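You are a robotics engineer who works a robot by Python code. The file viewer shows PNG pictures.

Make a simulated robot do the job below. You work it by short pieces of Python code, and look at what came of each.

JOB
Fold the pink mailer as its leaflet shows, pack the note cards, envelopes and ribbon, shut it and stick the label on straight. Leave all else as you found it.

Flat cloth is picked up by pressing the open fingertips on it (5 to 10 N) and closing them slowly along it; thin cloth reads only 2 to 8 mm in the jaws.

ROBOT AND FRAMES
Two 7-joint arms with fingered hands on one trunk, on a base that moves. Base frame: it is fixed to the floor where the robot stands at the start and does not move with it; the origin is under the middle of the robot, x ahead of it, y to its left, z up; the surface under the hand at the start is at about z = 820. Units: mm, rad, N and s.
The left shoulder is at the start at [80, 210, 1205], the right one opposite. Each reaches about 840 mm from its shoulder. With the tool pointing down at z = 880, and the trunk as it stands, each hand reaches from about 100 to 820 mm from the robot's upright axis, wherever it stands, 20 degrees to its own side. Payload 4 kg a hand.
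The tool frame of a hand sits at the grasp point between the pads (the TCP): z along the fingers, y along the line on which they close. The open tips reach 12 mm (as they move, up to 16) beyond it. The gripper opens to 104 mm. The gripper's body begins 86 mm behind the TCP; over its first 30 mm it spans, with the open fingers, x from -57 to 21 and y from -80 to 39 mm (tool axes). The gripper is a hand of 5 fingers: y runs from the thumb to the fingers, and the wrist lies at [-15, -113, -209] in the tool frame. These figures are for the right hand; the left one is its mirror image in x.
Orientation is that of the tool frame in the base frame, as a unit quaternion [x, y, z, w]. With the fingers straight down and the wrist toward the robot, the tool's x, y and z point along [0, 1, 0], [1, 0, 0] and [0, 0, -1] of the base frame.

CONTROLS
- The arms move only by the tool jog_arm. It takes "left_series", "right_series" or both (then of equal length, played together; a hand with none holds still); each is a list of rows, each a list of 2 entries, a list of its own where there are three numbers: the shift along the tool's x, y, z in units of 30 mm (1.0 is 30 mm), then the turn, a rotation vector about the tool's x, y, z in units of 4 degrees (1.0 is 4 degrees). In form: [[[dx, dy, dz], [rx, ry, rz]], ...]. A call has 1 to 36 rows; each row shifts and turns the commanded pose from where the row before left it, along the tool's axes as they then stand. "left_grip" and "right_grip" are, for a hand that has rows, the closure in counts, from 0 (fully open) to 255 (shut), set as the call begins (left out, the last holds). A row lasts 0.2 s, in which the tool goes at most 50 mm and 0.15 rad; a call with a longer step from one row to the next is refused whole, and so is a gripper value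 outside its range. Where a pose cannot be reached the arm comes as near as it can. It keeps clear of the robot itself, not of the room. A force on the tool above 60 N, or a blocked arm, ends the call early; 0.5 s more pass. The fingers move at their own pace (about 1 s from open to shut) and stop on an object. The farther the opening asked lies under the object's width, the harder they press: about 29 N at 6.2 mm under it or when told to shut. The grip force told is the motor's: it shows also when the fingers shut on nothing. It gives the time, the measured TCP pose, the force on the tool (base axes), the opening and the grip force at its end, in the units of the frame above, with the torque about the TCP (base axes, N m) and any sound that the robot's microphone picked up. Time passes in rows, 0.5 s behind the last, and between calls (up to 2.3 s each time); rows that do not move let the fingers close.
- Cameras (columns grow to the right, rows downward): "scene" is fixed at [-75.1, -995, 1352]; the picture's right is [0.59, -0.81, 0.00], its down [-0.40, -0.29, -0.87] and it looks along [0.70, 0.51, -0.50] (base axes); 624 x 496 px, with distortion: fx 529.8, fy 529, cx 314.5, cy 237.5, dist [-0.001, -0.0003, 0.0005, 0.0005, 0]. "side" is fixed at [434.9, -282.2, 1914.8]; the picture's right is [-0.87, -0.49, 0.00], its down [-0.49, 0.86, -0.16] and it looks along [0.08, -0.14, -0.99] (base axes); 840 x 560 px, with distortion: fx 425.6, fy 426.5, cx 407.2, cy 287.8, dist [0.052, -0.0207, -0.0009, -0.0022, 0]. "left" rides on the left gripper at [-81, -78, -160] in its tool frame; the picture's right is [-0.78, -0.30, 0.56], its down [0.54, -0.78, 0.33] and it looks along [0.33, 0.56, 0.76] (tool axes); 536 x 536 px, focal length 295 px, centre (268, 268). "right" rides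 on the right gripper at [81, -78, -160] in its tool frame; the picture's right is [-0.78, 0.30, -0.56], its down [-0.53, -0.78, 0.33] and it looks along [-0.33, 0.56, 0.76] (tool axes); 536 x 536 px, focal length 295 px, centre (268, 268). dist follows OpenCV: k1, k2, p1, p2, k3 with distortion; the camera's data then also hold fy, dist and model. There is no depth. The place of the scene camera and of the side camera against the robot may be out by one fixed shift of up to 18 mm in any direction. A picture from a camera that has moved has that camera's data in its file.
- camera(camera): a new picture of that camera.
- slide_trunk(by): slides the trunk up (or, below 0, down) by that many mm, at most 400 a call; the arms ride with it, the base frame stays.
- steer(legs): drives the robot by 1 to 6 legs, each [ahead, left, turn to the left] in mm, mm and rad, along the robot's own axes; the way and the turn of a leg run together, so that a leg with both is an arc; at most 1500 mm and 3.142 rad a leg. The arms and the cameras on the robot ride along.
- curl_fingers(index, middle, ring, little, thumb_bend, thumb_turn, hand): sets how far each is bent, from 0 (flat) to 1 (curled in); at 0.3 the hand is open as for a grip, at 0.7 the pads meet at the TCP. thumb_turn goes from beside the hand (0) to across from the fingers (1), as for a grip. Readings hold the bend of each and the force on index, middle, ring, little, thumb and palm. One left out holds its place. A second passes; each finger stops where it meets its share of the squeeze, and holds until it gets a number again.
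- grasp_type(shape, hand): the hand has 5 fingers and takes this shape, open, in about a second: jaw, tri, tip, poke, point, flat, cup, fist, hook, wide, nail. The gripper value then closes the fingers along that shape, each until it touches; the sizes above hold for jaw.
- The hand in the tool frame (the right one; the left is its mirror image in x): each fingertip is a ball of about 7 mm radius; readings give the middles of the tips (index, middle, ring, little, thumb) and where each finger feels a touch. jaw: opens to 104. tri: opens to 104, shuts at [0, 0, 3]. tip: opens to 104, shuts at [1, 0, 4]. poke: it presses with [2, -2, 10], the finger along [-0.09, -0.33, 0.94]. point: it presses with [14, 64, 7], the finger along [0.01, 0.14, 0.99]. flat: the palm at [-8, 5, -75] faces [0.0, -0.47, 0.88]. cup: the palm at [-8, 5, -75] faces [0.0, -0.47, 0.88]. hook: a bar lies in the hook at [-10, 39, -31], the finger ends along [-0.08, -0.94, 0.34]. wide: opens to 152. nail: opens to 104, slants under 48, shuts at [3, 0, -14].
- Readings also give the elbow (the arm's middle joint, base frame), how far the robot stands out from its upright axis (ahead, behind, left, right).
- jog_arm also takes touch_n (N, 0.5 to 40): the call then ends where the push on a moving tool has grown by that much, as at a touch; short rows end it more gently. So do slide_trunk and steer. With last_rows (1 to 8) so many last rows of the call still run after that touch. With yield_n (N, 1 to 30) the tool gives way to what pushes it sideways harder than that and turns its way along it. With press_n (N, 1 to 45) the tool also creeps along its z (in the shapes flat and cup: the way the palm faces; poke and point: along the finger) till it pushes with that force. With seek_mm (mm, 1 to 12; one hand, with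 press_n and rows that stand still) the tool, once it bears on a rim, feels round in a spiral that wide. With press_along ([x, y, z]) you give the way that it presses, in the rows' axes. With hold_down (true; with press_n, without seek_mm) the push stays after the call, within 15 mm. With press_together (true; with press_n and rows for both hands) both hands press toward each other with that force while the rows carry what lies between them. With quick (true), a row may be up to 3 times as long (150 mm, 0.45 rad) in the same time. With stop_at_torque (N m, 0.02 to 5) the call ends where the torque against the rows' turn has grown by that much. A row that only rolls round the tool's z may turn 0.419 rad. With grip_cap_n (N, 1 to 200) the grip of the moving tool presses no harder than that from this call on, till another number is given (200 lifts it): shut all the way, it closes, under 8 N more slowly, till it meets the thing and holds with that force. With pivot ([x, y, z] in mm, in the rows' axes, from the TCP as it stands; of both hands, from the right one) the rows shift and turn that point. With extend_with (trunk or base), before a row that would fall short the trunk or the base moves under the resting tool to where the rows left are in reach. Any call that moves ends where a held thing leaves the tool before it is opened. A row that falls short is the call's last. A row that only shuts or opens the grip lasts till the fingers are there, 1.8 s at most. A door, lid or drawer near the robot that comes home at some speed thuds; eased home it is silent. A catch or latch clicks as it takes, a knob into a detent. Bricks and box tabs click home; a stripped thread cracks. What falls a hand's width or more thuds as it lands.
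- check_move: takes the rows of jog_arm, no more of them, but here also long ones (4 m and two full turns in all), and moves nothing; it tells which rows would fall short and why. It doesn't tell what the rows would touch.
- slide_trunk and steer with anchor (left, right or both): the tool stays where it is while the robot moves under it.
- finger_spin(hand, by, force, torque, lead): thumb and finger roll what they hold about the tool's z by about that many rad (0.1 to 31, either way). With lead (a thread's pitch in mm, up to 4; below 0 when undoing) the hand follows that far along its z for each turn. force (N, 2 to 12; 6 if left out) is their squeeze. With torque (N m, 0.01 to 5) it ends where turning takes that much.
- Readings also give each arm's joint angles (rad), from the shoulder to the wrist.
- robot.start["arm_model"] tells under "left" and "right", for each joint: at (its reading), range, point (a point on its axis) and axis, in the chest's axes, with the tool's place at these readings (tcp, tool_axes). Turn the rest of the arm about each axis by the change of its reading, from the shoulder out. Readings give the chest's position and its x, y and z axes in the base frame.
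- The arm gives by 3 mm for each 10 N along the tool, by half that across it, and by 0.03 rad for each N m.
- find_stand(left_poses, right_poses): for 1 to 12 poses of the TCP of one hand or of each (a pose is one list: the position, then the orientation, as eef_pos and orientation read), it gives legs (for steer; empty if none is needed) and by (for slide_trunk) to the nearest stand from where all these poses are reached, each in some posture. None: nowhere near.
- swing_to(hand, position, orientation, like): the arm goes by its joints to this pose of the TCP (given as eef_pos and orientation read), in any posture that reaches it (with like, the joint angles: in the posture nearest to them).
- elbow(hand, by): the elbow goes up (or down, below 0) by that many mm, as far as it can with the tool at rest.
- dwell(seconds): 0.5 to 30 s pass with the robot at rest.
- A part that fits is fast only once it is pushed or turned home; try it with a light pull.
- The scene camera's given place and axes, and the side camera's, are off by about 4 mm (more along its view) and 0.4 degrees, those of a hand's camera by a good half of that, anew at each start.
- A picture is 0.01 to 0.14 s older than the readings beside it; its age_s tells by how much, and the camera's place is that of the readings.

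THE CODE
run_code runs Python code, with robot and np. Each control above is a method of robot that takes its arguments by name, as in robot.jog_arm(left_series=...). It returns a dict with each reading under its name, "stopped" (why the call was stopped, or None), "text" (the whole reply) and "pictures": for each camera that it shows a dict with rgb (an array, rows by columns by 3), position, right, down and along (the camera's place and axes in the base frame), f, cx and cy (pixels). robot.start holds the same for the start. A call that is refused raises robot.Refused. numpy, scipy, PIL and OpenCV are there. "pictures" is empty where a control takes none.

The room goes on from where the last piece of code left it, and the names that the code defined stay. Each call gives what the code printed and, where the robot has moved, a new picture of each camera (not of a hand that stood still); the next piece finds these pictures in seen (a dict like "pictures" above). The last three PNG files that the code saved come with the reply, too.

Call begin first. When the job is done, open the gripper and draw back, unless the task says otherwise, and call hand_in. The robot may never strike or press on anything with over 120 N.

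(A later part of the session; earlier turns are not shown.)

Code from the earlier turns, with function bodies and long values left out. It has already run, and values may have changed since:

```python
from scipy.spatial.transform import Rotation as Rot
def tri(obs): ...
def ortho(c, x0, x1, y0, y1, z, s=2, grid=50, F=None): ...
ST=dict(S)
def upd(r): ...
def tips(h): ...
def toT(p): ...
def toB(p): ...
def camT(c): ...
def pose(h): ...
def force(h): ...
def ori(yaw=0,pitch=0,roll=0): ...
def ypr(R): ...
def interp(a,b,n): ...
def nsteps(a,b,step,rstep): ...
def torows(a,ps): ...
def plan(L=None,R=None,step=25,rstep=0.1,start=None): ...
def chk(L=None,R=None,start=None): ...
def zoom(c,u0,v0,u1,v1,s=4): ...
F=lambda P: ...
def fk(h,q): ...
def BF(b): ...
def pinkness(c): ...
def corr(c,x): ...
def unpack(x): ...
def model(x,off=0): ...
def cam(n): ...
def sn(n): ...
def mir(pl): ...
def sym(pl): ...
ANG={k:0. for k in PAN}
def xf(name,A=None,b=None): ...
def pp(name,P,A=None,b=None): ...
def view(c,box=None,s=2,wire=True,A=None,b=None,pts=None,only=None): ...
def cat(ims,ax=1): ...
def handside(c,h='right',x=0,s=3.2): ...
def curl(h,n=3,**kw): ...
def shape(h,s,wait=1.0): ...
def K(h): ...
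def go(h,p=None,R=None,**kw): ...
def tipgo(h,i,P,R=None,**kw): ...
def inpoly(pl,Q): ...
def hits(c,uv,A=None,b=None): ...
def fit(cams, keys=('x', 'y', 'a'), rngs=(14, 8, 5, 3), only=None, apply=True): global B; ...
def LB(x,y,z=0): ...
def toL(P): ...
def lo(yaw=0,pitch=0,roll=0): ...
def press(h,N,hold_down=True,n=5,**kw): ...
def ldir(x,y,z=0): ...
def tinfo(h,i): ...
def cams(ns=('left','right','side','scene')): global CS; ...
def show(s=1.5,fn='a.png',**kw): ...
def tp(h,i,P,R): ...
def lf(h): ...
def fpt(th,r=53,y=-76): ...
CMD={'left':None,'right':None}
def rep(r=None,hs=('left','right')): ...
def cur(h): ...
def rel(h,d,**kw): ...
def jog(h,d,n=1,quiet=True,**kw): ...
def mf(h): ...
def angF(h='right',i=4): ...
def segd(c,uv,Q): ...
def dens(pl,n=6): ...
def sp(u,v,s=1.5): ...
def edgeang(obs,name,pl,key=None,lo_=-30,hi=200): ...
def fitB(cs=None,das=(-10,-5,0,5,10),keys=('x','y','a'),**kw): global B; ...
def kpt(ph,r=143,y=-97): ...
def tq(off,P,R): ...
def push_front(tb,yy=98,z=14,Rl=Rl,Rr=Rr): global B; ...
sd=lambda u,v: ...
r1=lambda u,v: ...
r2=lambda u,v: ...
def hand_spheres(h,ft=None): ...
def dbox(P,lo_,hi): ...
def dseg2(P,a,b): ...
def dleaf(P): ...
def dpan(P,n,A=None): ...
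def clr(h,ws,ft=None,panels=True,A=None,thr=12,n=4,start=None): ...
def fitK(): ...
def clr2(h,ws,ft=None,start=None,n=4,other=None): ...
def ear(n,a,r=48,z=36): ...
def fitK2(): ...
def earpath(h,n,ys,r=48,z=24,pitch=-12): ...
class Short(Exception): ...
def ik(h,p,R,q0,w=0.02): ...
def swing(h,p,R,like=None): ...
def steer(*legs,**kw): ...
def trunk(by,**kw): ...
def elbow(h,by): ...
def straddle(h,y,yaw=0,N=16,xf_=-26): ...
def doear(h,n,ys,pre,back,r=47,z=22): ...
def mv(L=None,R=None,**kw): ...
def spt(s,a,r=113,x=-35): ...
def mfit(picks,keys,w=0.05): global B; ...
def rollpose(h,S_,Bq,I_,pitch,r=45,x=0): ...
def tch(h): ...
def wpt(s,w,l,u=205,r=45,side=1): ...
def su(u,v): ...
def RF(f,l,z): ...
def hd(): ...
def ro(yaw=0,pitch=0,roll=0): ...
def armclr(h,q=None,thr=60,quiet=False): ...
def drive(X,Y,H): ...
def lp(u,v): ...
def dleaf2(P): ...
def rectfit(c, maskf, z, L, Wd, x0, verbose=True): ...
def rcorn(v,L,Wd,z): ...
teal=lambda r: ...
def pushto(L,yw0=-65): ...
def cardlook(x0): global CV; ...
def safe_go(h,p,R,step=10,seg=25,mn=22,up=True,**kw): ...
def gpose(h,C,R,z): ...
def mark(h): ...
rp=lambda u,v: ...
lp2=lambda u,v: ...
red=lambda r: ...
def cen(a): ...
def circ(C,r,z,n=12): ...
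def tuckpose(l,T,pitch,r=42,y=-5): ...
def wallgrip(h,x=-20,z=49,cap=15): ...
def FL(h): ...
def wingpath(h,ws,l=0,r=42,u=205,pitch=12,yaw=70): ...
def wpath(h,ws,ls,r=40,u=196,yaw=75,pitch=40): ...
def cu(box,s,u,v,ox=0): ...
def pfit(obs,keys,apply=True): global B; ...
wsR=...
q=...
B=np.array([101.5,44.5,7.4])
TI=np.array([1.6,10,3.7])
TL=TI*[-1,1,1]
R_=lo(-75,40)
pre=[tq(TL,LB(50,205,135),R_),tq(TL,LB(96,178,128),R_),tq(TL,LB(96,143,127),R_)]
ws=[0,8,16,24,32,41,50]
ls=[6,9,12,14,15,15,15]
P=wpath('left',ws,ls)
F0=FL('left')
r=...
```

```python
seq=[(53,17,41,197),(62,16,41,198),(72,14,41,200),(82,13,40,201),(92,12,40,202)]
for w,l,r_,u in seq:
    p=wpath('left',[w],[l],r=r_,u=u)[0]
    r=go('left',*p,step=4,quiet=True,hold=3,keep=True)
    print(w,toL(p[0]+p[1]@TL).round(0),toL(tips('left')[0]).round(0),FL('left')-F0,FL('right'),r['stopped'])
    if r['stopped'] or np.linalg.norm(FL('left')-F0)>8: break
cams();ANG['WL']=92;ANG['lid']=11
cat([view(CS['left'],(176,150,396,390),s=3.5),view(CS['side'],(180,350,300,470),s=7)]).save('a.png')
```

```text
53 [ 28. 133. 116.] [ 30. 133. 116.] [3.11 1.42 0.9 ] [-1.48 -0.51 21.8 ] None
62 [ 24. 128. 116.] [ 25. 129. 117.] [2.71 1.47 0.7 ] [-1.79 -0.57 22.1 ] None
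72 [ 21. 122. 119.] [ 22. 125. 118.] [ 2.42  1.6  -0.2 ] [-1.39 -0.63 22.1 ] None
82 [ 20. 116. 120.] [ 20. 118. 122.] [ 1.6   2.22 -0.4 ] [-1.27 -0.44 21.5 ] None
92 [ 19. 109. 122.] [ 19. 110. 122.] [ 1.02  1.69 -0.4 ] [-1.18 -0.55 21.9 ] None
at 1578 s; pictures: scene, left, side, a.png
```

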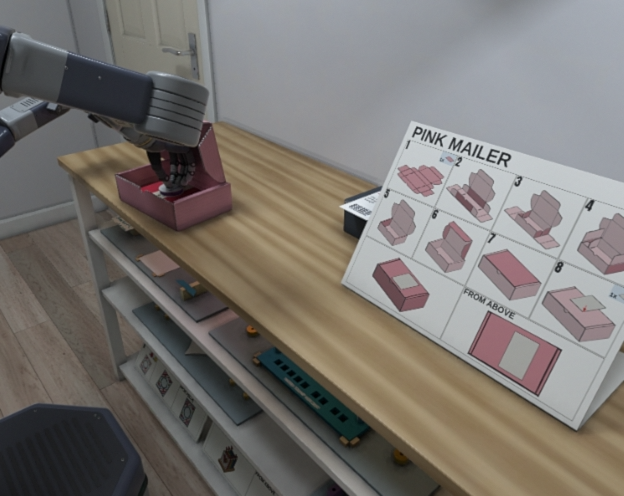

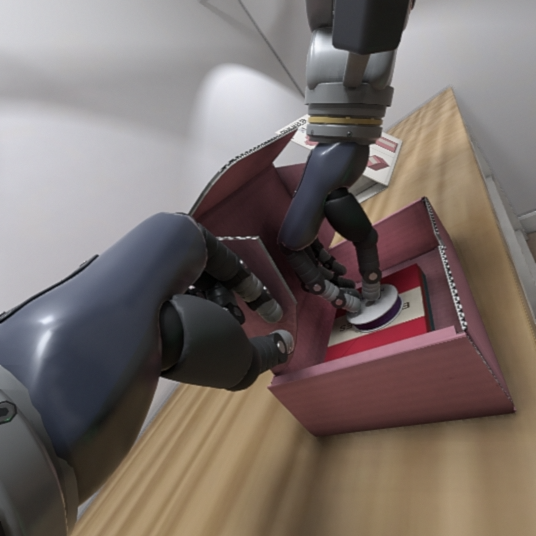

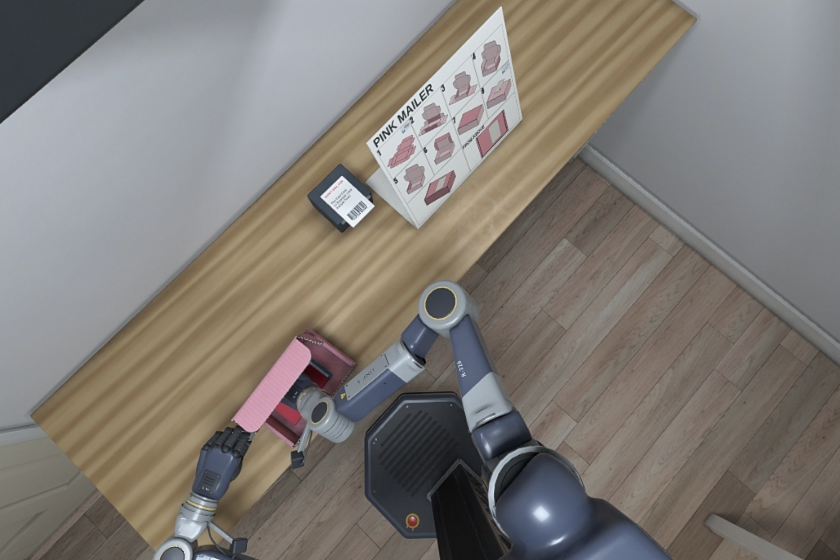

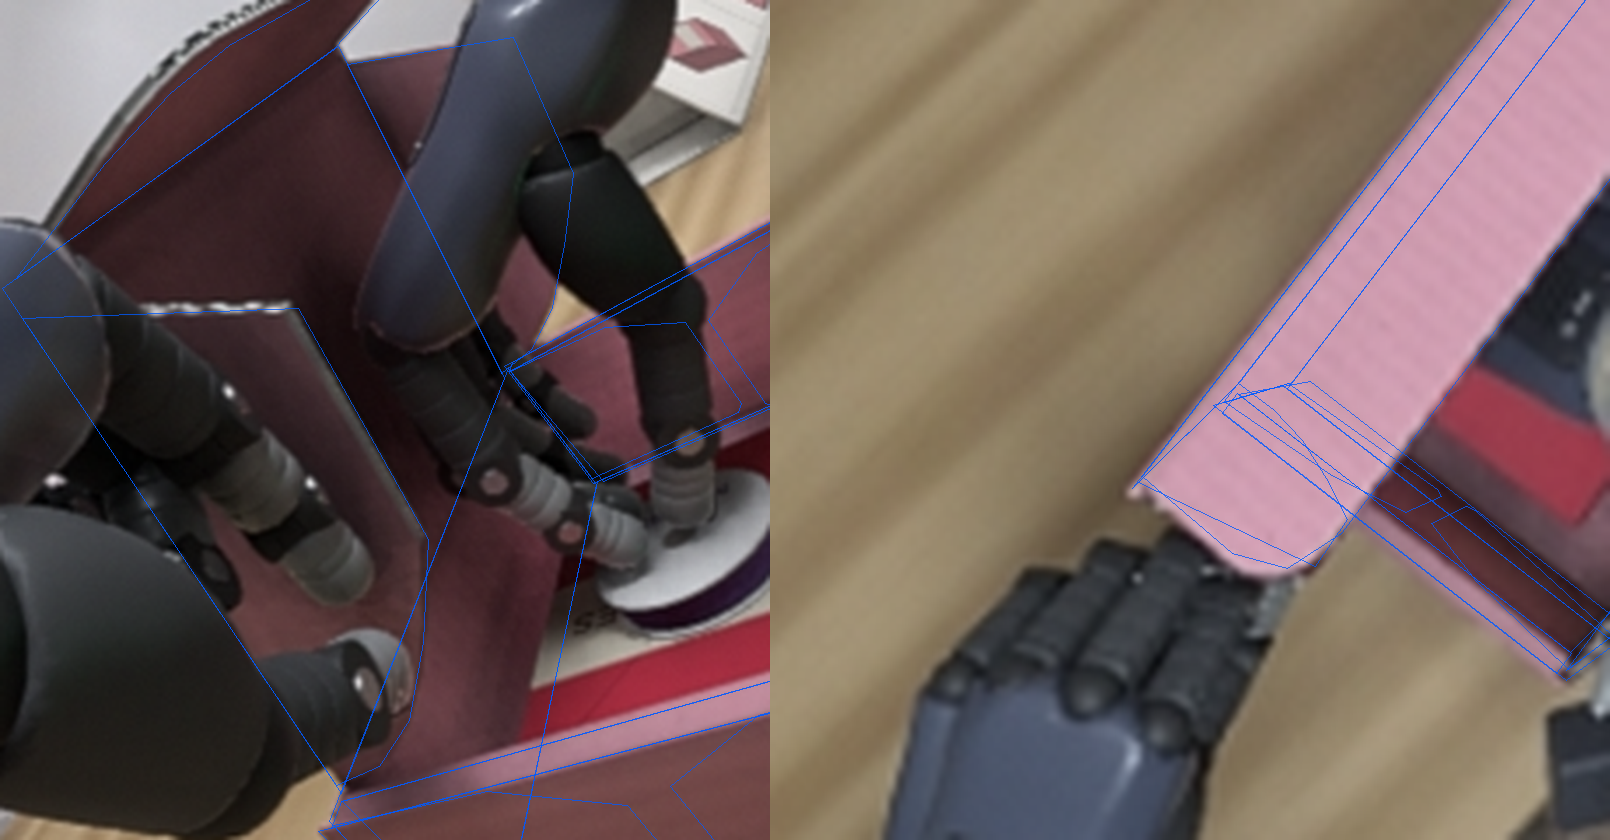

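```python
p=wpath('left',[99],[11],r=40,u=202)[0]
r=go('left',*p,step=4,quiet=True,hold=3,keep=True);print(toL(tips('left')[0]).round(0),FL('left')-F0)
R_=lo(-75,40)
r=mv(L=[tq(TL,LB(20,135,122),R_),tq(TL,LB(15,190,145),R_)],step=5,quiet=True,hold=2,keep=True)
CMD['right']=None
jog('right',[0,0,14],4);CMD['right']=None
ws=[(LB(-25,10,88),lo(10,10)),(LB(-70,5,110),lo(10,12))]
mv(R=ws,step=10,quiet=True,hold=2)
shape('left','jaw');go('left',hold=8,left_grip=235,quiet=True);go('right',hold=5,right_grip=235,quiet=True)
print(ST['left_fingertips'],ST['right_fingertips'])
def lidR(l): 
    Z=Rot.from_euler('z',B[2],degrees=True).as_matrix();return Z@Rot.from_euler('y',-l,degrees=True).as_matrix()@Z.T
def paddle(h,l,gap=0,r=23,u=100,yaw=90,pitch=52,roll0=10):
    sg=1 if h=='left' else -1;R_=lidR(l-roll0)@lo(-yaw*sg,pitch)
    P_=pp('lid',[135.4+u,sg*(110.2+gap),r],{'lid':l})
    return tq(ST[h+'_fingertips'][1],P_,R_)
for h in('left','right'):
    q=ST[h+'_joint angles']
    if h=='right':
        for w in wsR[1::-1]: q,e=ik(h,*w,q)
    for l,g in((10,50),(10,0),(35,0),(62,0)):
        w=paddle(h,l,g);q,e=ik(h,*w,q);print(h,l,toL(w[0]).round(0),q.round(2),round(e,2),armclr(h,q,quiet=True,thr=70),end='');clr(h,w,A={'lid':l,'WL':92,'WR':92},thr=12)
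cams();ANG.update(WL=70,WR=72,lid=9)
show(1.5,'a.png')
```

```text
[ 20. 106. 123.] [ 0.94  1.8  -0.1 ]
[[-5.7, 11.4, 4.0], [11.4, 10.8, 4.1], [27.4, 11.3, -0.3], [42.6, 14.1, -12.6], [0.9, -11.9, 3.4]] [[5.9, 11.3, 3.5], [-10.6, 10.9, 4.0], [-28.9, 11.4, 0.8], [-43.0, 13.6, -12.5], [-0.3, -11.5, 3.5]]
left 10 [ 21. 170. 153.] [ 0.49  0.48 -0.    1.2   1.59 -1.92 -1.47] 0.0 {}  clr left {}
left 10 [ 21. 120. 153.] [ 0.39  0.43 -0.03  1.26  1.59 -1.8  -1.45] 0.0 {}  clr left {'lid': (4.6, 'f2', 0), 'WL': (0.8, 'f1', 0)}
left 35 [-12. 120. 123.] [ 0.42  0.25 -0.02  1.4   1.58 -1.83 -1.94] 0.0 {}  clr left {'lid': (4.6, 'f2', 0), 'WL': (0.8, 'f1', 0)}
left 62 [-29. 120.  79.] [ 0.44  0.12 -0.01  1.37  1.54 -1.85 -2.56] 0.0 {'table': (53, 'wrist')}  clr left {'lid': (4.6, 'f2', 0), 'FEL': (8.9, 'f0', 0), 'SL': (4.8, 'f0', 0), 'BL': (4.5, 'f0', 0), 'IL': (5.4, 'f0', 0), 'WL': (0.8, 'f1', 0)}
right 10 [  21. -170.  153.] [ 0.68  1.27 -2.    0.61  0.07  1.72  1.07] 0.0 {'leaf': (51, 'wrist')}  clr right {}
right 10 [  21. -120.  153.] [ 0.68  1.27 -2.    0.78  0.08  1.55  1.06] 0.0 {}  clr right {'lid': (3.1, 'f2', 0), 'WR': (0.8, 'f1', 0)}
right 35 [ -11. -120.  124.] [ 0.85  1.19 -1.98  0.98 -0.07  1.47  0.6 ] 0.0 {}  clr right {'lid': (3.1, 'f2', 0), 'WR': (0.8, 'f1', 0)}
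right 62 [ -29. -120.   79.] [ 0.94  1.05 -1.96  0.97 -0.23  1.48  0.08] 0.0 {'table': (53, 'wrist')}  clr right {'table': (9.8, 'cam', 0), 'lid': (3.1, 'f2', 0), 'FER': (9.7, 'f0', 0), 'SR': (5.2, 'f0', 0), 'BR': (5.0, 'f0', 0), 'IR': (6.0, 'f0', 0), 'WR': (0.8, 'f1', 0)}
at 1595 s; pictures: scene, right, left, side, a.png
```

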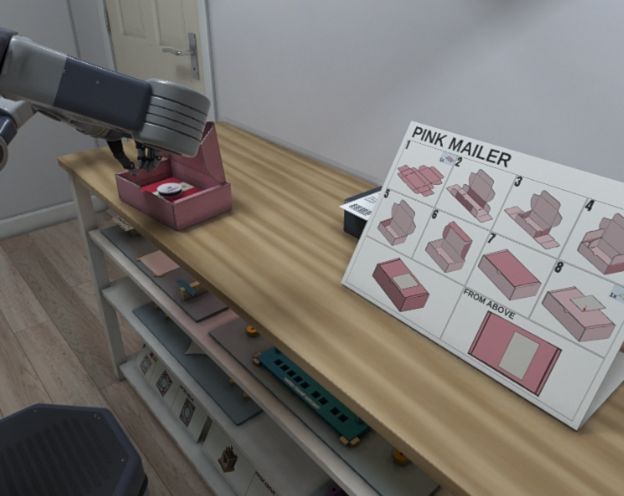

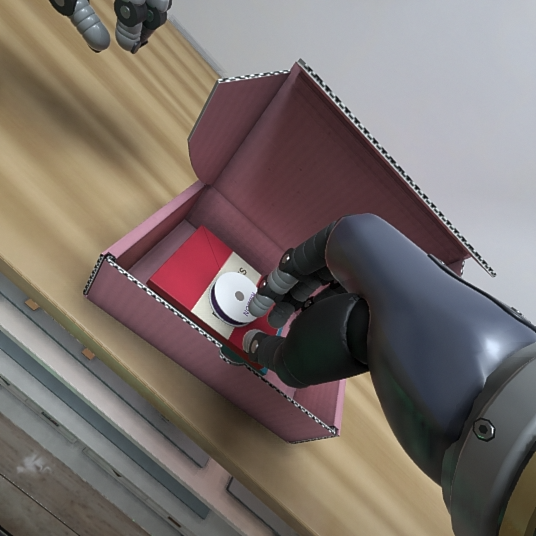

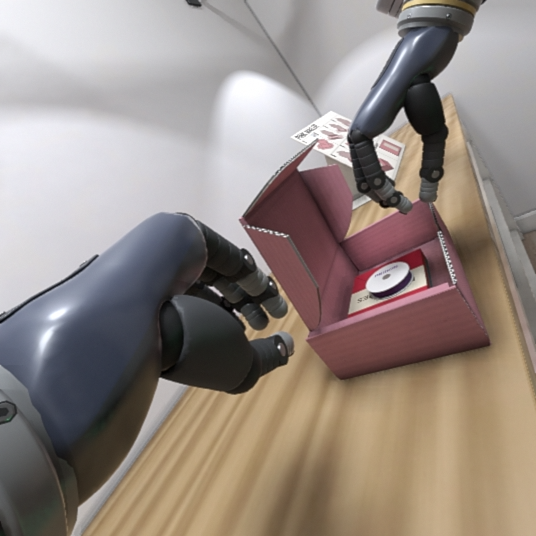

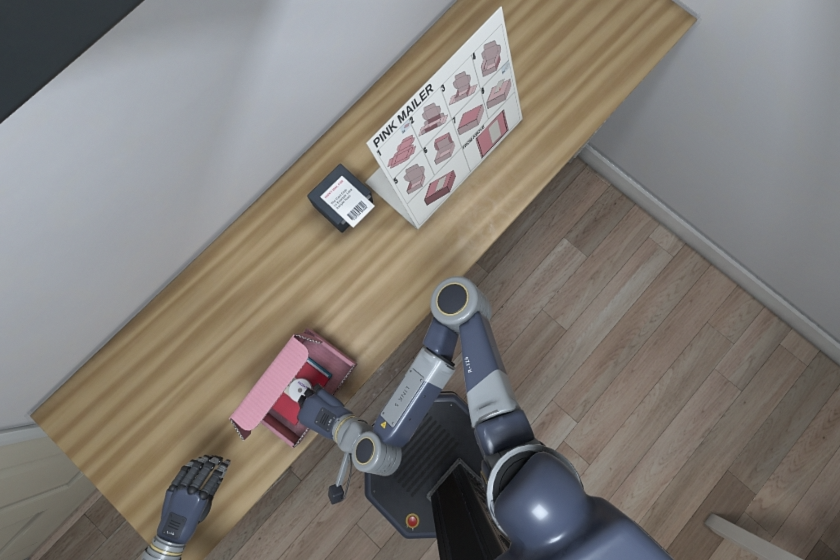

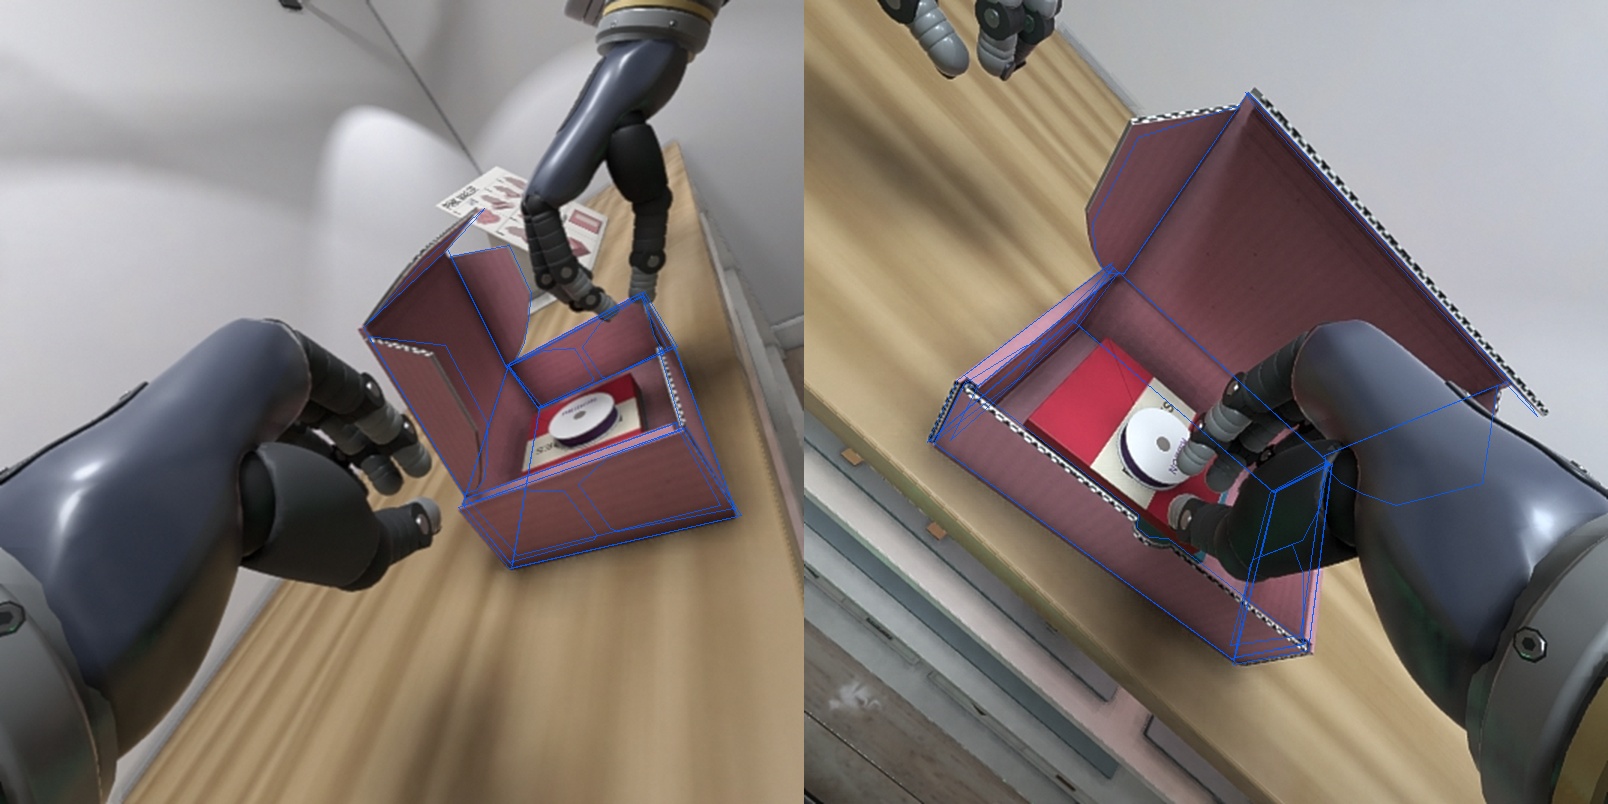

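```python
ANG['WL']=61
PK=dict(r=23,u=103,yaw=89,pitch=50,roll0=28)
for h in('left','right'):
    q=ST[h+'_joint angles']
    if h=='right':
        for w in wsR[1::-1]: q,e=ik(h,*w,q)
    for l,g in((9,45),(10,0),(35,0),(56,0)):
        w=paddle(h,l,g,**PK);q,e=ik(h,*w,q);print(h,l,toL(w[0]).round(0),q.round(2),round(e,2),armclr(h,q,quiet=True,thr=70),end='');clr(h,w,A={'lid':l,'WL':92,'WR':92},thr=20)
wr=[(LB(-85,-60,125),lo(25,14)),(LB(-60,-160,140),lo(55,28)),paddle('right',9,50,**PK)]
wl=[paddle('left',9,50,**PK)]
clr('right',wr,start=cur('right'),thr=25);clr('left',wl,start=cur('left'),thr=25)
chk(R=wr+[paddle('right',l,0,**PK) for l in(10,35,56)]);chk(L=wl+[paddle('left',l,0,**PK) for l in(10,35,56)])
```

```text
left 9 [ 20. 165. 161.] [ 0.47  0.51 -0.02  1.18  1.56 -1.9  -1.13] 0.0 {}  clr left {}
left 10 [ 19. 120. 161.] [ 0.39  0.46 -0.04  1.25  1.56 -1.79 -1.13] 0.0 {}  clr left {'lid': (3.7, 'f2', 0), 'T': (12.6, 'f1', 0), 'WL': (0.7, 'f0', 0)}
left 35 [-17. 120. 129.] [ 0.42  0.27 -0.03  1.42  1.55 -1.81 -1.59] 0.0 {}  clr left {'lid': (3.7, 'f2', 0), 'T': (12.6, 'f1', 0), 'WL': (0.7, 'f0', 0)}
left 56 [-34. 120.  93.] [ 0.44  0.14 -0.01  1.43  1.53 -1.82 -2.07] 0.0 {}  clr left {'lid': (3.7, 'f2', 0), 'T': (12.6, 'f1', 0), 'SL': (13.5, 'th', 0), 'BL': (13.5, 'th', 0), 'IL': (18.5, 'th', 0), 'WL': (0.7, 'f0', 0)}
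right 9 [  21. -165.  161.] [ 0.64  1.3  -2.04  0.6   0.11  1.7   1.4 ] 0.0 {'leaf': (54, 'wrist')}  clr right {}
right 10 [  19. -120.  160.] [ 0.65  1.31 -2.03  0.76  0.11  1.54  1.38] 0.0 {}  clr right {'lid': (3.5, 'f2', 0), 'T': (12.5, 'f1', 0), 'WR': (0.7, 'f1', 0)}
right 35 [ -16. -120.  129.] [ 0.84  1.24 -2.01  1.   -0.04  1.43  0.91] 0.0 {}  clr right {'lid': (3.5, 'f2', 0), 'T': (12.5, 'f1', 0), 'WR': (0.7, 'f1', 0)}
right 56 [ -33. -120.   93.] [ 0.94  1.13 -2.    1.04 -0.16  1.41  0.51] 0.0 {}  clr right {'lid': (3.5, 'f2', 0), 'T': (12.5, 'f1', 0), 'SR': (13.4, 'th', 0), 'BR': (13.4, 'th', 0), 'IR': (18.3, 'th', 0), 'WR': (0.7, 'f1', 0)}
  clr right {}
  clr left {'WL': (24.4, 'f0', 0)}
every row is in reach
right fingertips at the last pose, as now bent (base frame): [[563.0, -208.0, 916.0], [578.0, -210.0, 924.0], [592.0, -213.0, 934.0], [599.0, -223.0, 950.0], [575.0, -225.0, 903.0]]
every row is in reach
left fingertips at the last pose, as now bent (base frame): [[585.0, 8.0, 916.0], [600.0, 7.0, 924.0], [613.0, 8.0, 934.0], [623.0, 15.0, 950.0], [600.0, 23.0, 903.0]]
at 1595 s; pictures: scene, side
```

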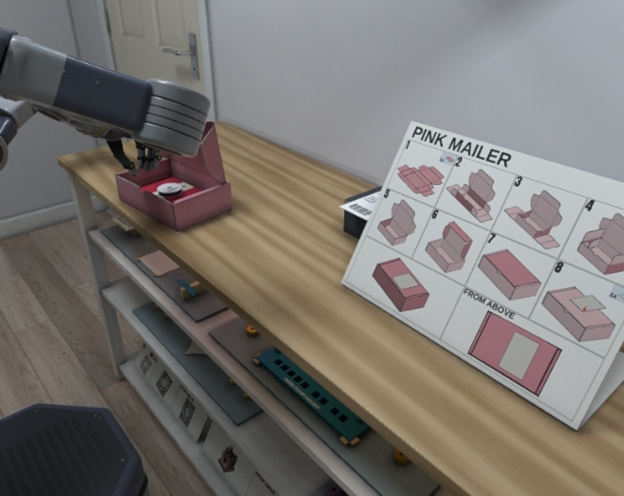

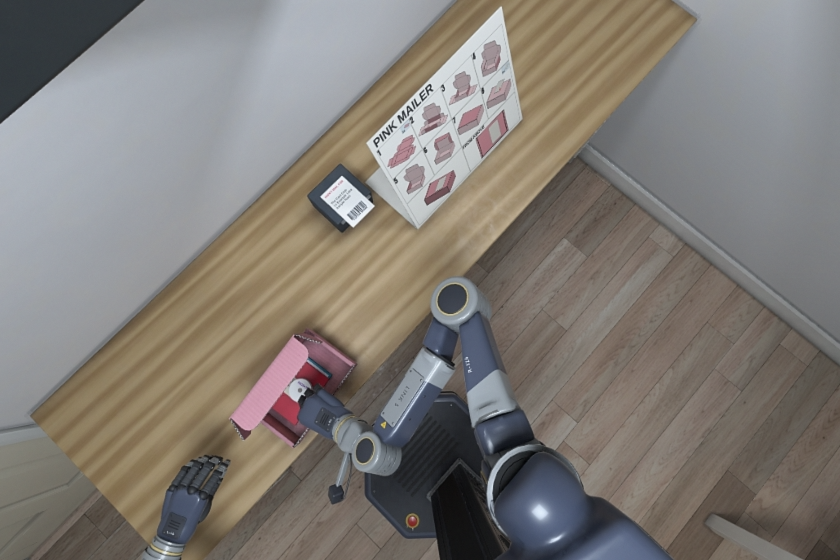

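```python
r=mv(R=wr[:2],step=10,rstep=0.06,quiet=True,hold=1);print(ST['right_joint angles'],armclr('right',ST['right_joint angles'],quiet=True,thr=90))
print(safe_go('right',*paddle('right',9,38,**PK),up=False))
r=mv(L=[paddle('left',9,50,**PK),paddle('left',9,38,**PK)],step=10,quiet=True,hold=3,touch_n=3);rep(r)
print(ST['right_joint angles'],ST['left_joint angles'])
cams()
for cs in(['left'],['right'],['left','right','side']):
    fit([CS[c] for c in cs],keys=('x','y','a','lid'),only=['SR','F','K','SL','lid'],apply=False)
show(1.5,'a.png')
```

```text
[1.309, 1.569, -2.149, 1.829, -0.038, 0.473, 1.19] {}
  arm right {} elbow [ -66. -357.  350.] wrist [ 196. -337.  204.]
True
  left p [103.1 204.6 162.7] ypr [-60.6  45.9 -27.9] F [ 0.1  0.1 -0.8] w 7.9 ff [0.0, 0.0, 0.0, 0.0, 0.1, 0.0]
  right p [ 143.1 -109.5  160. ] ypr [74.8 46.  28.2] F [-0.5 -0.6 -0.1] w 8.2 ff [0.1, 0.0, 0.1, 0.1, 0.0, 0.0]
[0.661, 1.297, -2.032, 0.653, 0.093, 1.651, 1.4] [0.463, 0.496, -0.014, 1.203, 1.557, -1.89, -1.129]
fit {'x': 102.7, 'y': 43.2, 'a': 7.5, 'lid': 6.8} med 0.38 {'SR': 25, 'F': 36, 'K': 2, 'SL': 19, 'lid': 21}
fit {'x': 100.8, 'y': 46.0, 'a': 7.5, 'lid': 6.4} med 0.63 {'SR': 22, 'F': 33, 'K': 1, 'SL': 25, 'lid': 23}
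fit {'x': 101.5, 'y': 46.7, 'a': 7.1, 'lid': 7.9} med 0.79 {'SR': 49, 'F': 85, 'K': 3, 'SL': 71, 'lid': 58}
at 1607 s; pictures: scene, right, left, side, a.png
```

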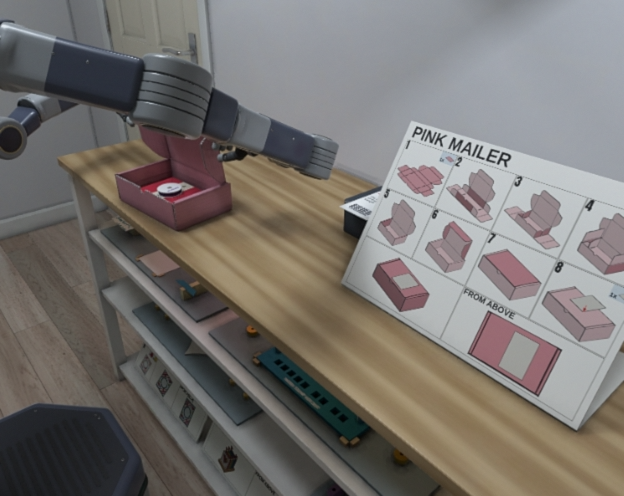

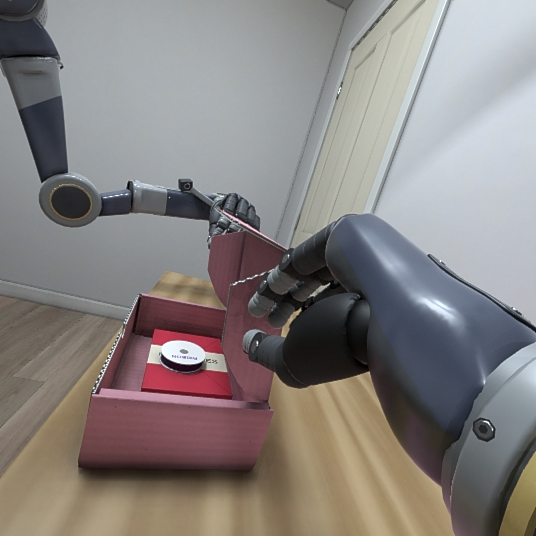

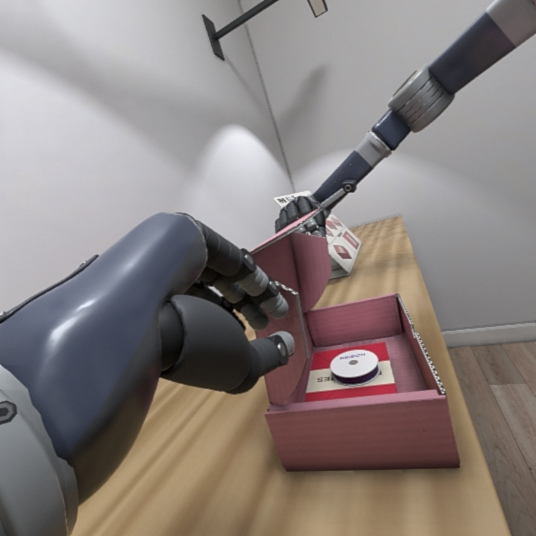

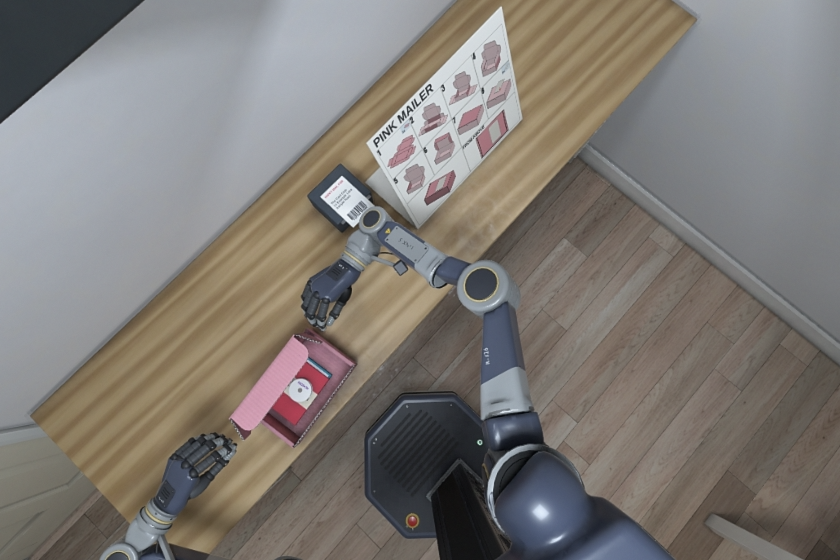

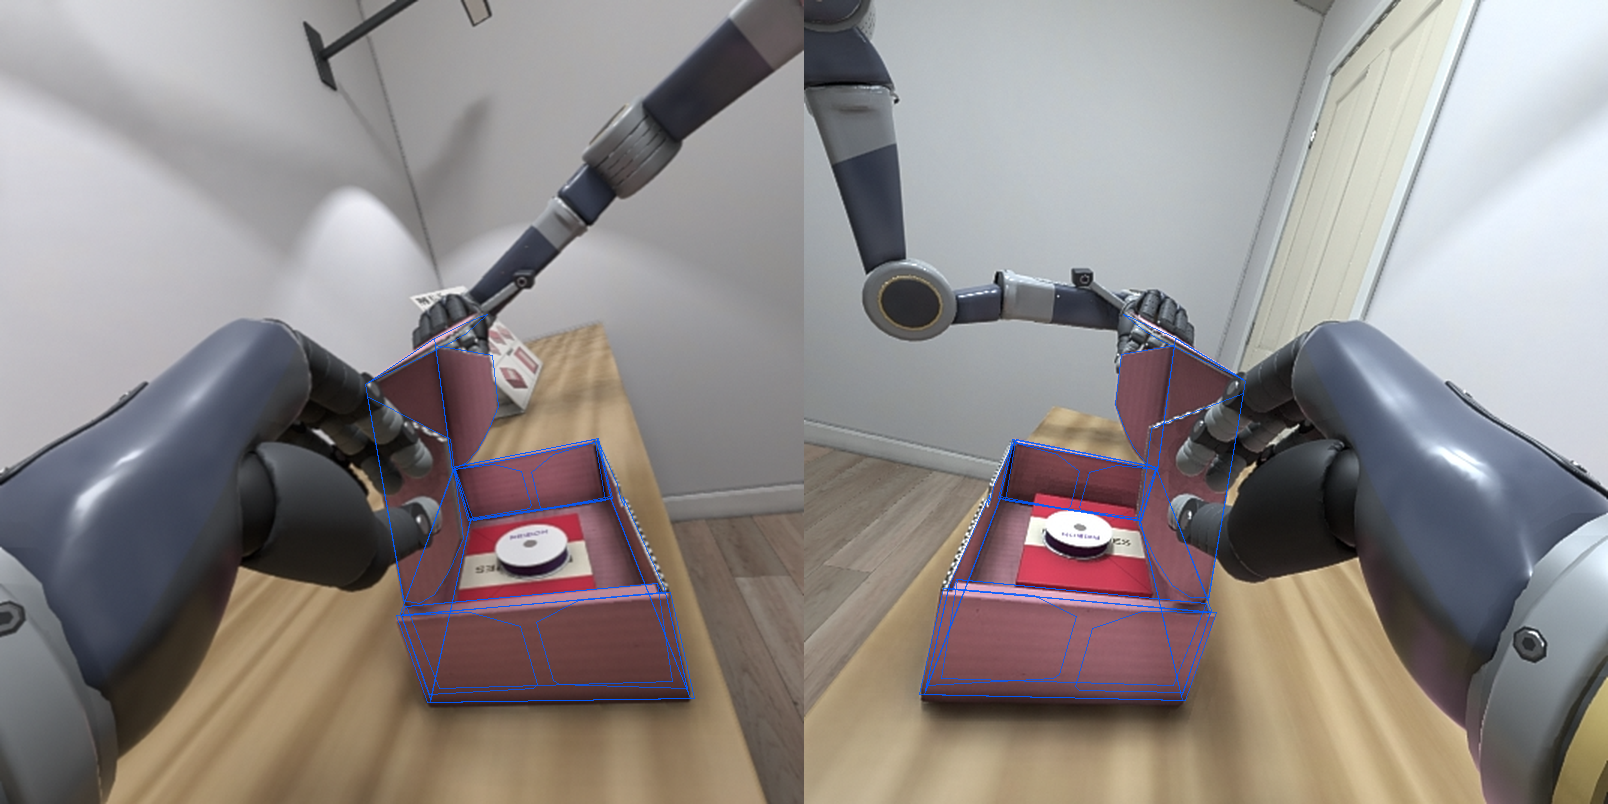

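```python
B=np.array([101.7,44.6,7.5]);ANG['lid']=7
mv(L=[paddle('left',8,28,**PK)],R=[paddle('right',8,20,**PK)],step=5,quiet=True,hold=4)
FB={h:FL(h) for h in('left','right')};print(FB)
def both(l,gl,gr,step=2,hold=3,**k):
    K_=dict(PK);K_.update(k)
    r=mv(L=[paddle('left',l,gl,**K_)],R=[paddle('right',l,gr,**K_)],step=step,rstep=0.03,quiet=True,hold=hold,keep=True)
    fl,fr=FL('left')-FB['left'],FL('right')-FB['right']
    print(l,round(gl,1),round(gr,1),'L',fl.round(1),ST['left_finger forces'][:3],'R',fr.round(1),ST['right_finger forces'][:3],toL(tips('left')[1]).round(0),toL(tips('right')[1]).round(0),r['stopped'] or '')
    return fl,fr
for gl,gr in((21,13),(15,9.5),(10,6.5),(5,3),(1,0),(-1.5,-2),(-3,-3.5),(-4.5,-5)):
    fl,fr=both(8,gl,gr)
    if (fl[1]-fr[1])/2>6.5: break
cams();ANG.update(WL=95,WR=95,lid=9)
show(1.5,'a.png')
```

```text
{'left': array([-0.04, -0.3 ,  0.2 ]), 'right': array([ 0.17, -0.22, -0.3 ])}
8 21 13 L [0.1 0.3 0. ] [0.0, 0.0, 0.0] R [-0.1 -0.4  0.4] [0.3, 0.0, 0.0] [ 36. 132. 168.] [  35. -124.  163.] 
8 15 9.5 L [ 0.   1.1 -0.1] [0.3, 0.0, 0.1] R [-0.1 -0.1 -0.1] [0.4, 0.0, 0.0] [ 36. 124. 166.] [  36. -121.  164.] 
8 10 6.5 L [ 0.3  1.4 -0.2] [0.7, 0.1, 0.1] R [-0.2 -1.4  0.1] [0.6, 0.7, 0.1] [ 37. 119. 166.] [  35. -116.  164.] 
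8 5 3 L [0.3 2.1 0.2] [1.3, 0.7, 0.0] R [-0.3 -2.2 -0.1] [0.2, 2.3, 0.0] [ 37. 116. 165.] [  34. -114.  162.] 
8 1 0 L [0.9 5.3 0.6] [0.0, 5.7, 0.0] R [-0.8 -4.7 -1. ] [0.0, 5.5, 0.0] [ 37. 115. 168.] [  36. -112.  164.] 
8 -1.5 -2 L [ 1.4  7.5 -0.5] [0.0, 7.7, 0.0] R [-1.6 -7.5 -1.2] [0.0, 7.4, 0.1] [ 38. 111. 167.] [  37. -110.  165.]
at 1617 s; pictures: scene, right, left, side, a.png
```

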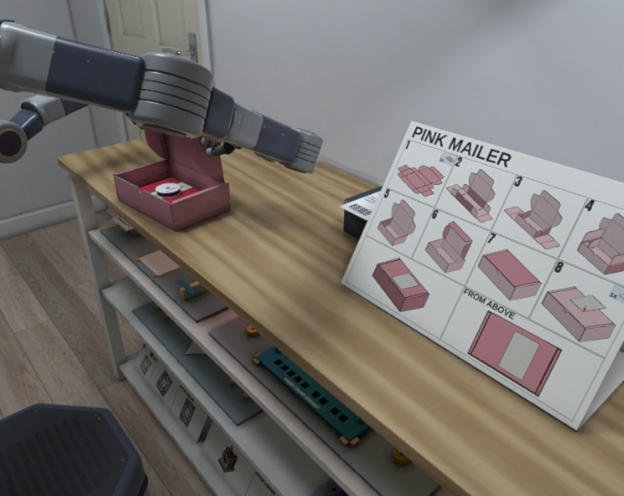

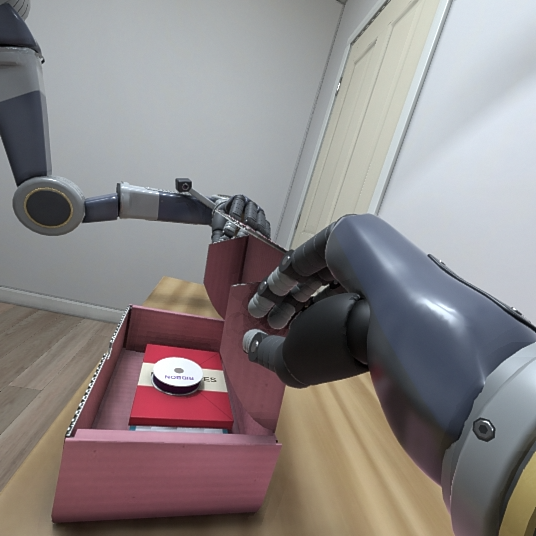

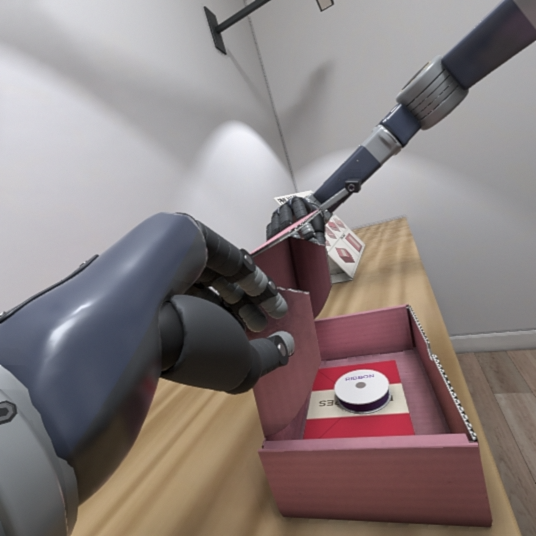

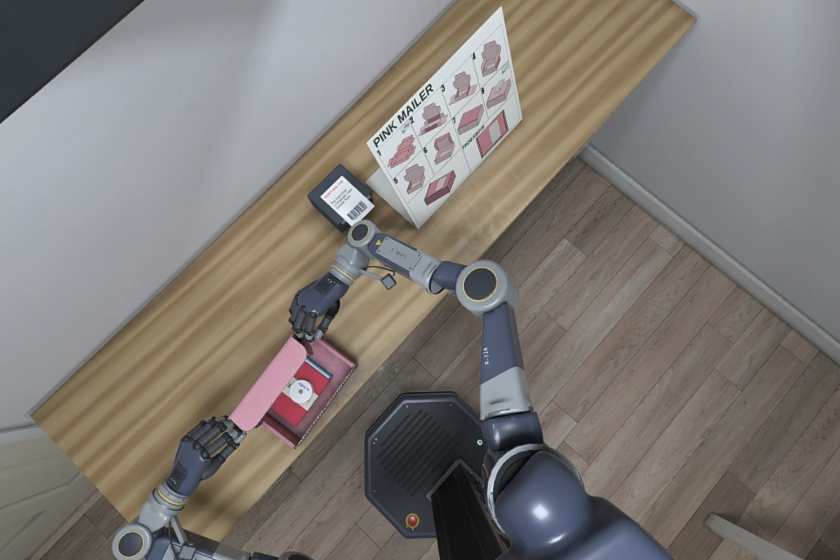

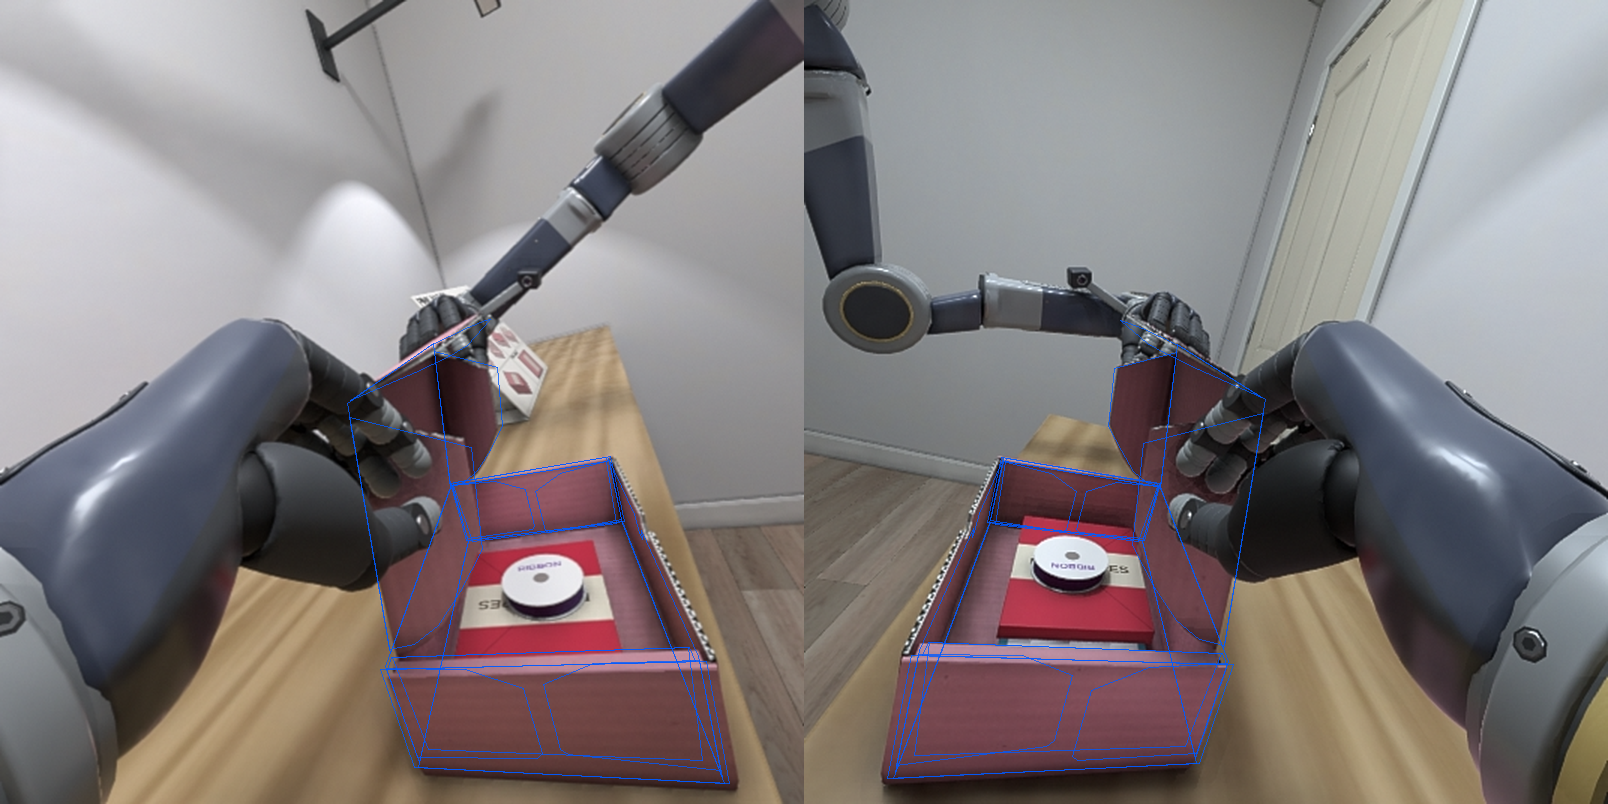

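```python
fit([CS['left'],CS['right']],keys=('x','y','a','lid'),only=['SR','F','K','SL','lid'],apply=False)
cat([view(CS['left'],(220,200,380,470),s=4,only=['WL','lid','BL','WR']),view(CS['right'],(156,200,316,470),s=4,only=['WR','lid','BR','WL'])]).save('a.png')
print(toL(tips('left')).round(1).tolist(),toL(tips('right')).round(1).tolist())
```

```text
fit {'x': 98.0, 'y': 44.8, 'a': 7.4, 'lid': 2.5} med 0.99 {'SR': 39, 'F': 68, 'K': 3, 'SL': 39, 'lid': 9}
[[22.4, 109.2, 172.6], [37.7, 111.4, 167.1], [53.6, 113.2, 164.3], [71.1, 121.3, 168.7], [21.6, 124.6, 154.4]] [[21.9, -109.5, 171.3], [37.0, -109.9, 165.0], [54.3, -112.9, 161.6], [70.8, -122.2, 166.4], [20.4, -124.4, 153.3]]
at 1617 s; pictures: a.png
```

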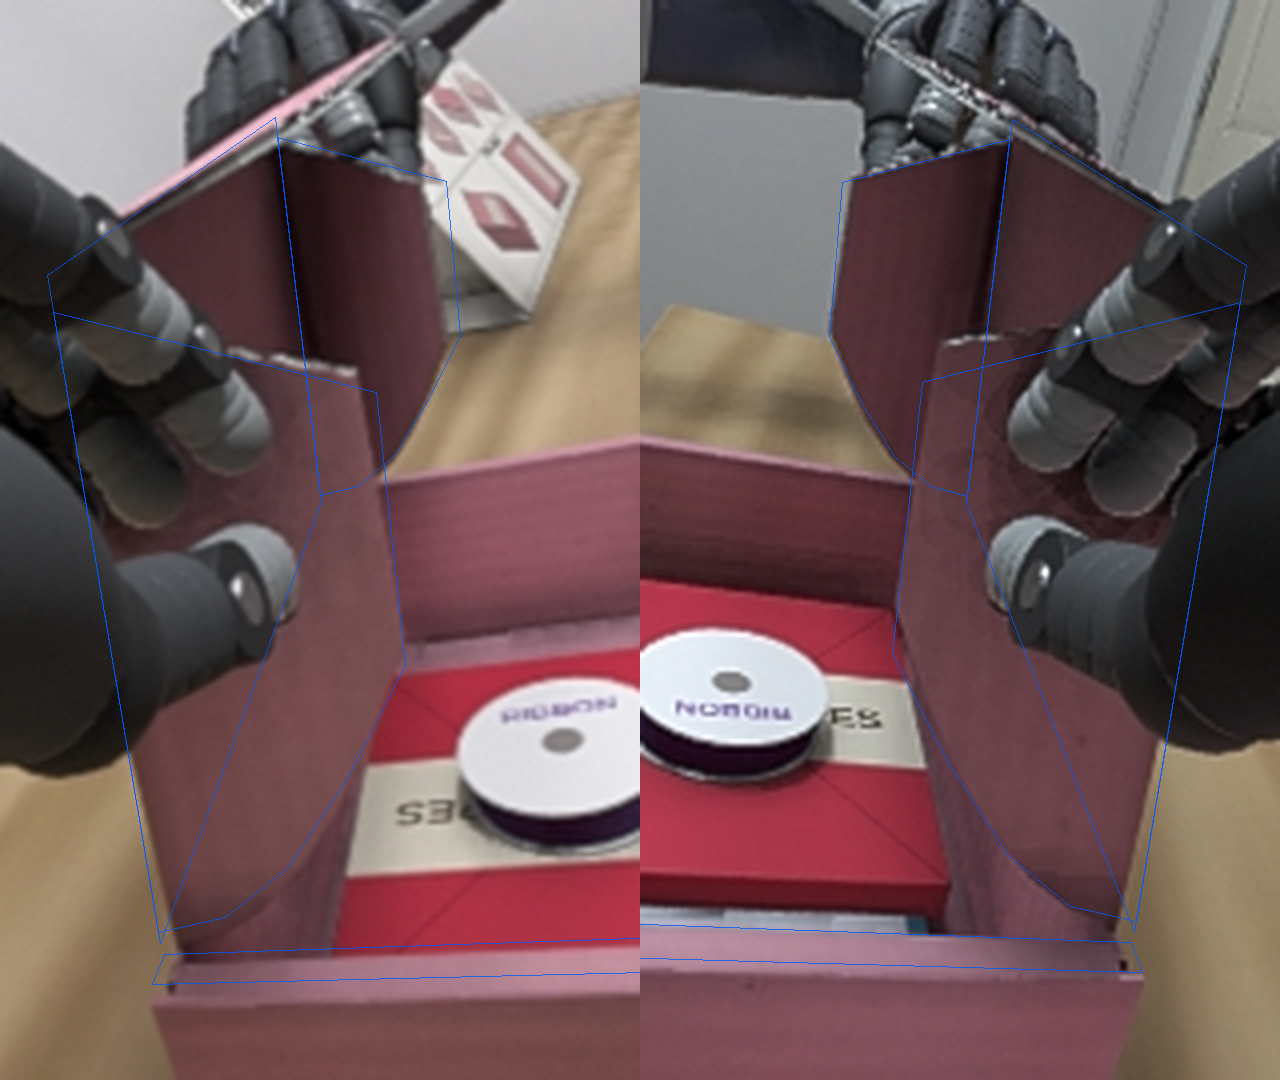

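```python
B[:2]=LB(-3.7,0,0)[:2]
gl,gr,uu=-1.5,-2,103
for l in(6,10,14,18,22,26,30):
    uu-=0.8
    fl,fr=both(l,gl,gr,step=3,u=uu)
    print('   sum',(fl+fr).round(1),uu)
    if np.linalg.norm(fl+fr)>9: break
cams();ANG.update(WL=95,WR=95,lid=l-3)
fit([CS['left'],CS['right']],keys=('x','y','a','lid'),only=['SR','F','K','SL','lid'],apply=False)
show(1.5,'a.png')
```

```text
6 -1.5 -2 L [ 1.3  7.8 -0.3] [0.0, 6.9, 0.0] R [-1.3 -7.2 -0.4] [0.0, 6.8, 0.0] [ 42. 110. 170.] [  40. -111.  165.] 
   sum [-0.   0.6 -0.7] 102.2
10 -1.5 -2 L [0.8 5.5 1.9] [0.1, 4.6, 0.1] R [-1.1 -5.9  0.6] [0.0, 5.3, 0.0] [ 34. 110. 164.] [  34. -111.  160.] 
   sum [-0.2 -0.4  2.5] 101.4
14 -1.5 -2 L [1.  2.7 0.2] [0.0, 2.7, 0.0] R [-0.9 -2.9  0.8] [0.0, 2.7, 0.1] [ 28. 110. 157.] [  26. -109.  157.] 
   sum [ 0.1 -0.2  1. ] 100.60000000000001
18 -1.5 -2 L [0.8 2.6 0.2] [0.0, 2.0, 0.0] R [-1.1 -1.4  0.7] [0.0, 1.5, 0.1] [ 24. 110. 156.] [  20. -109.  153.] 
   sum [-0.2  1.2  0.9] 99.80000000000001
22 -1.5 -2 L [1.1 2.  0.1] [0.0, 1.9, 0.1] R [ 0.1 -1.   0.1] [0.0, 1.0, 0.1] [ 12. 107. 152.] [  14. -108.  149.] 
   sum [1.1 1.  0.2] 99.00000000000001
26 -1.5 -2 L [ 0.3  1.  -0.2] [0.1, 1.0, 0.0] R [-0.1 -0.4  0.6] [0.0, 0.7, 0.1] [ 12. 109. 144.] [   8. -107.  144.] 
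   sum [0.3 0.6 0.4] 98.20000000000002
30 -1.5 -2 L [-0.5  1.  -0.4] [0.0, 1.1, 0.0] R [ 0.1 -0.3  0.5] [0.1, 0.4, 0.1] [  4. 107. 141.] [   4. -109.  137.] 
   sum [-0.4  0.7  0.1] 97.40000000000002
fit {'x': 98.0, 'y': 46.0, 'a': 10.8, 'lid': 11.0} med 0.67 {'SR': 42, 'F': 45, 'K': 2, 'SL': 42, 'lid': 12}
at 1628 s; pictures: scene, right, left, side, a.png
```

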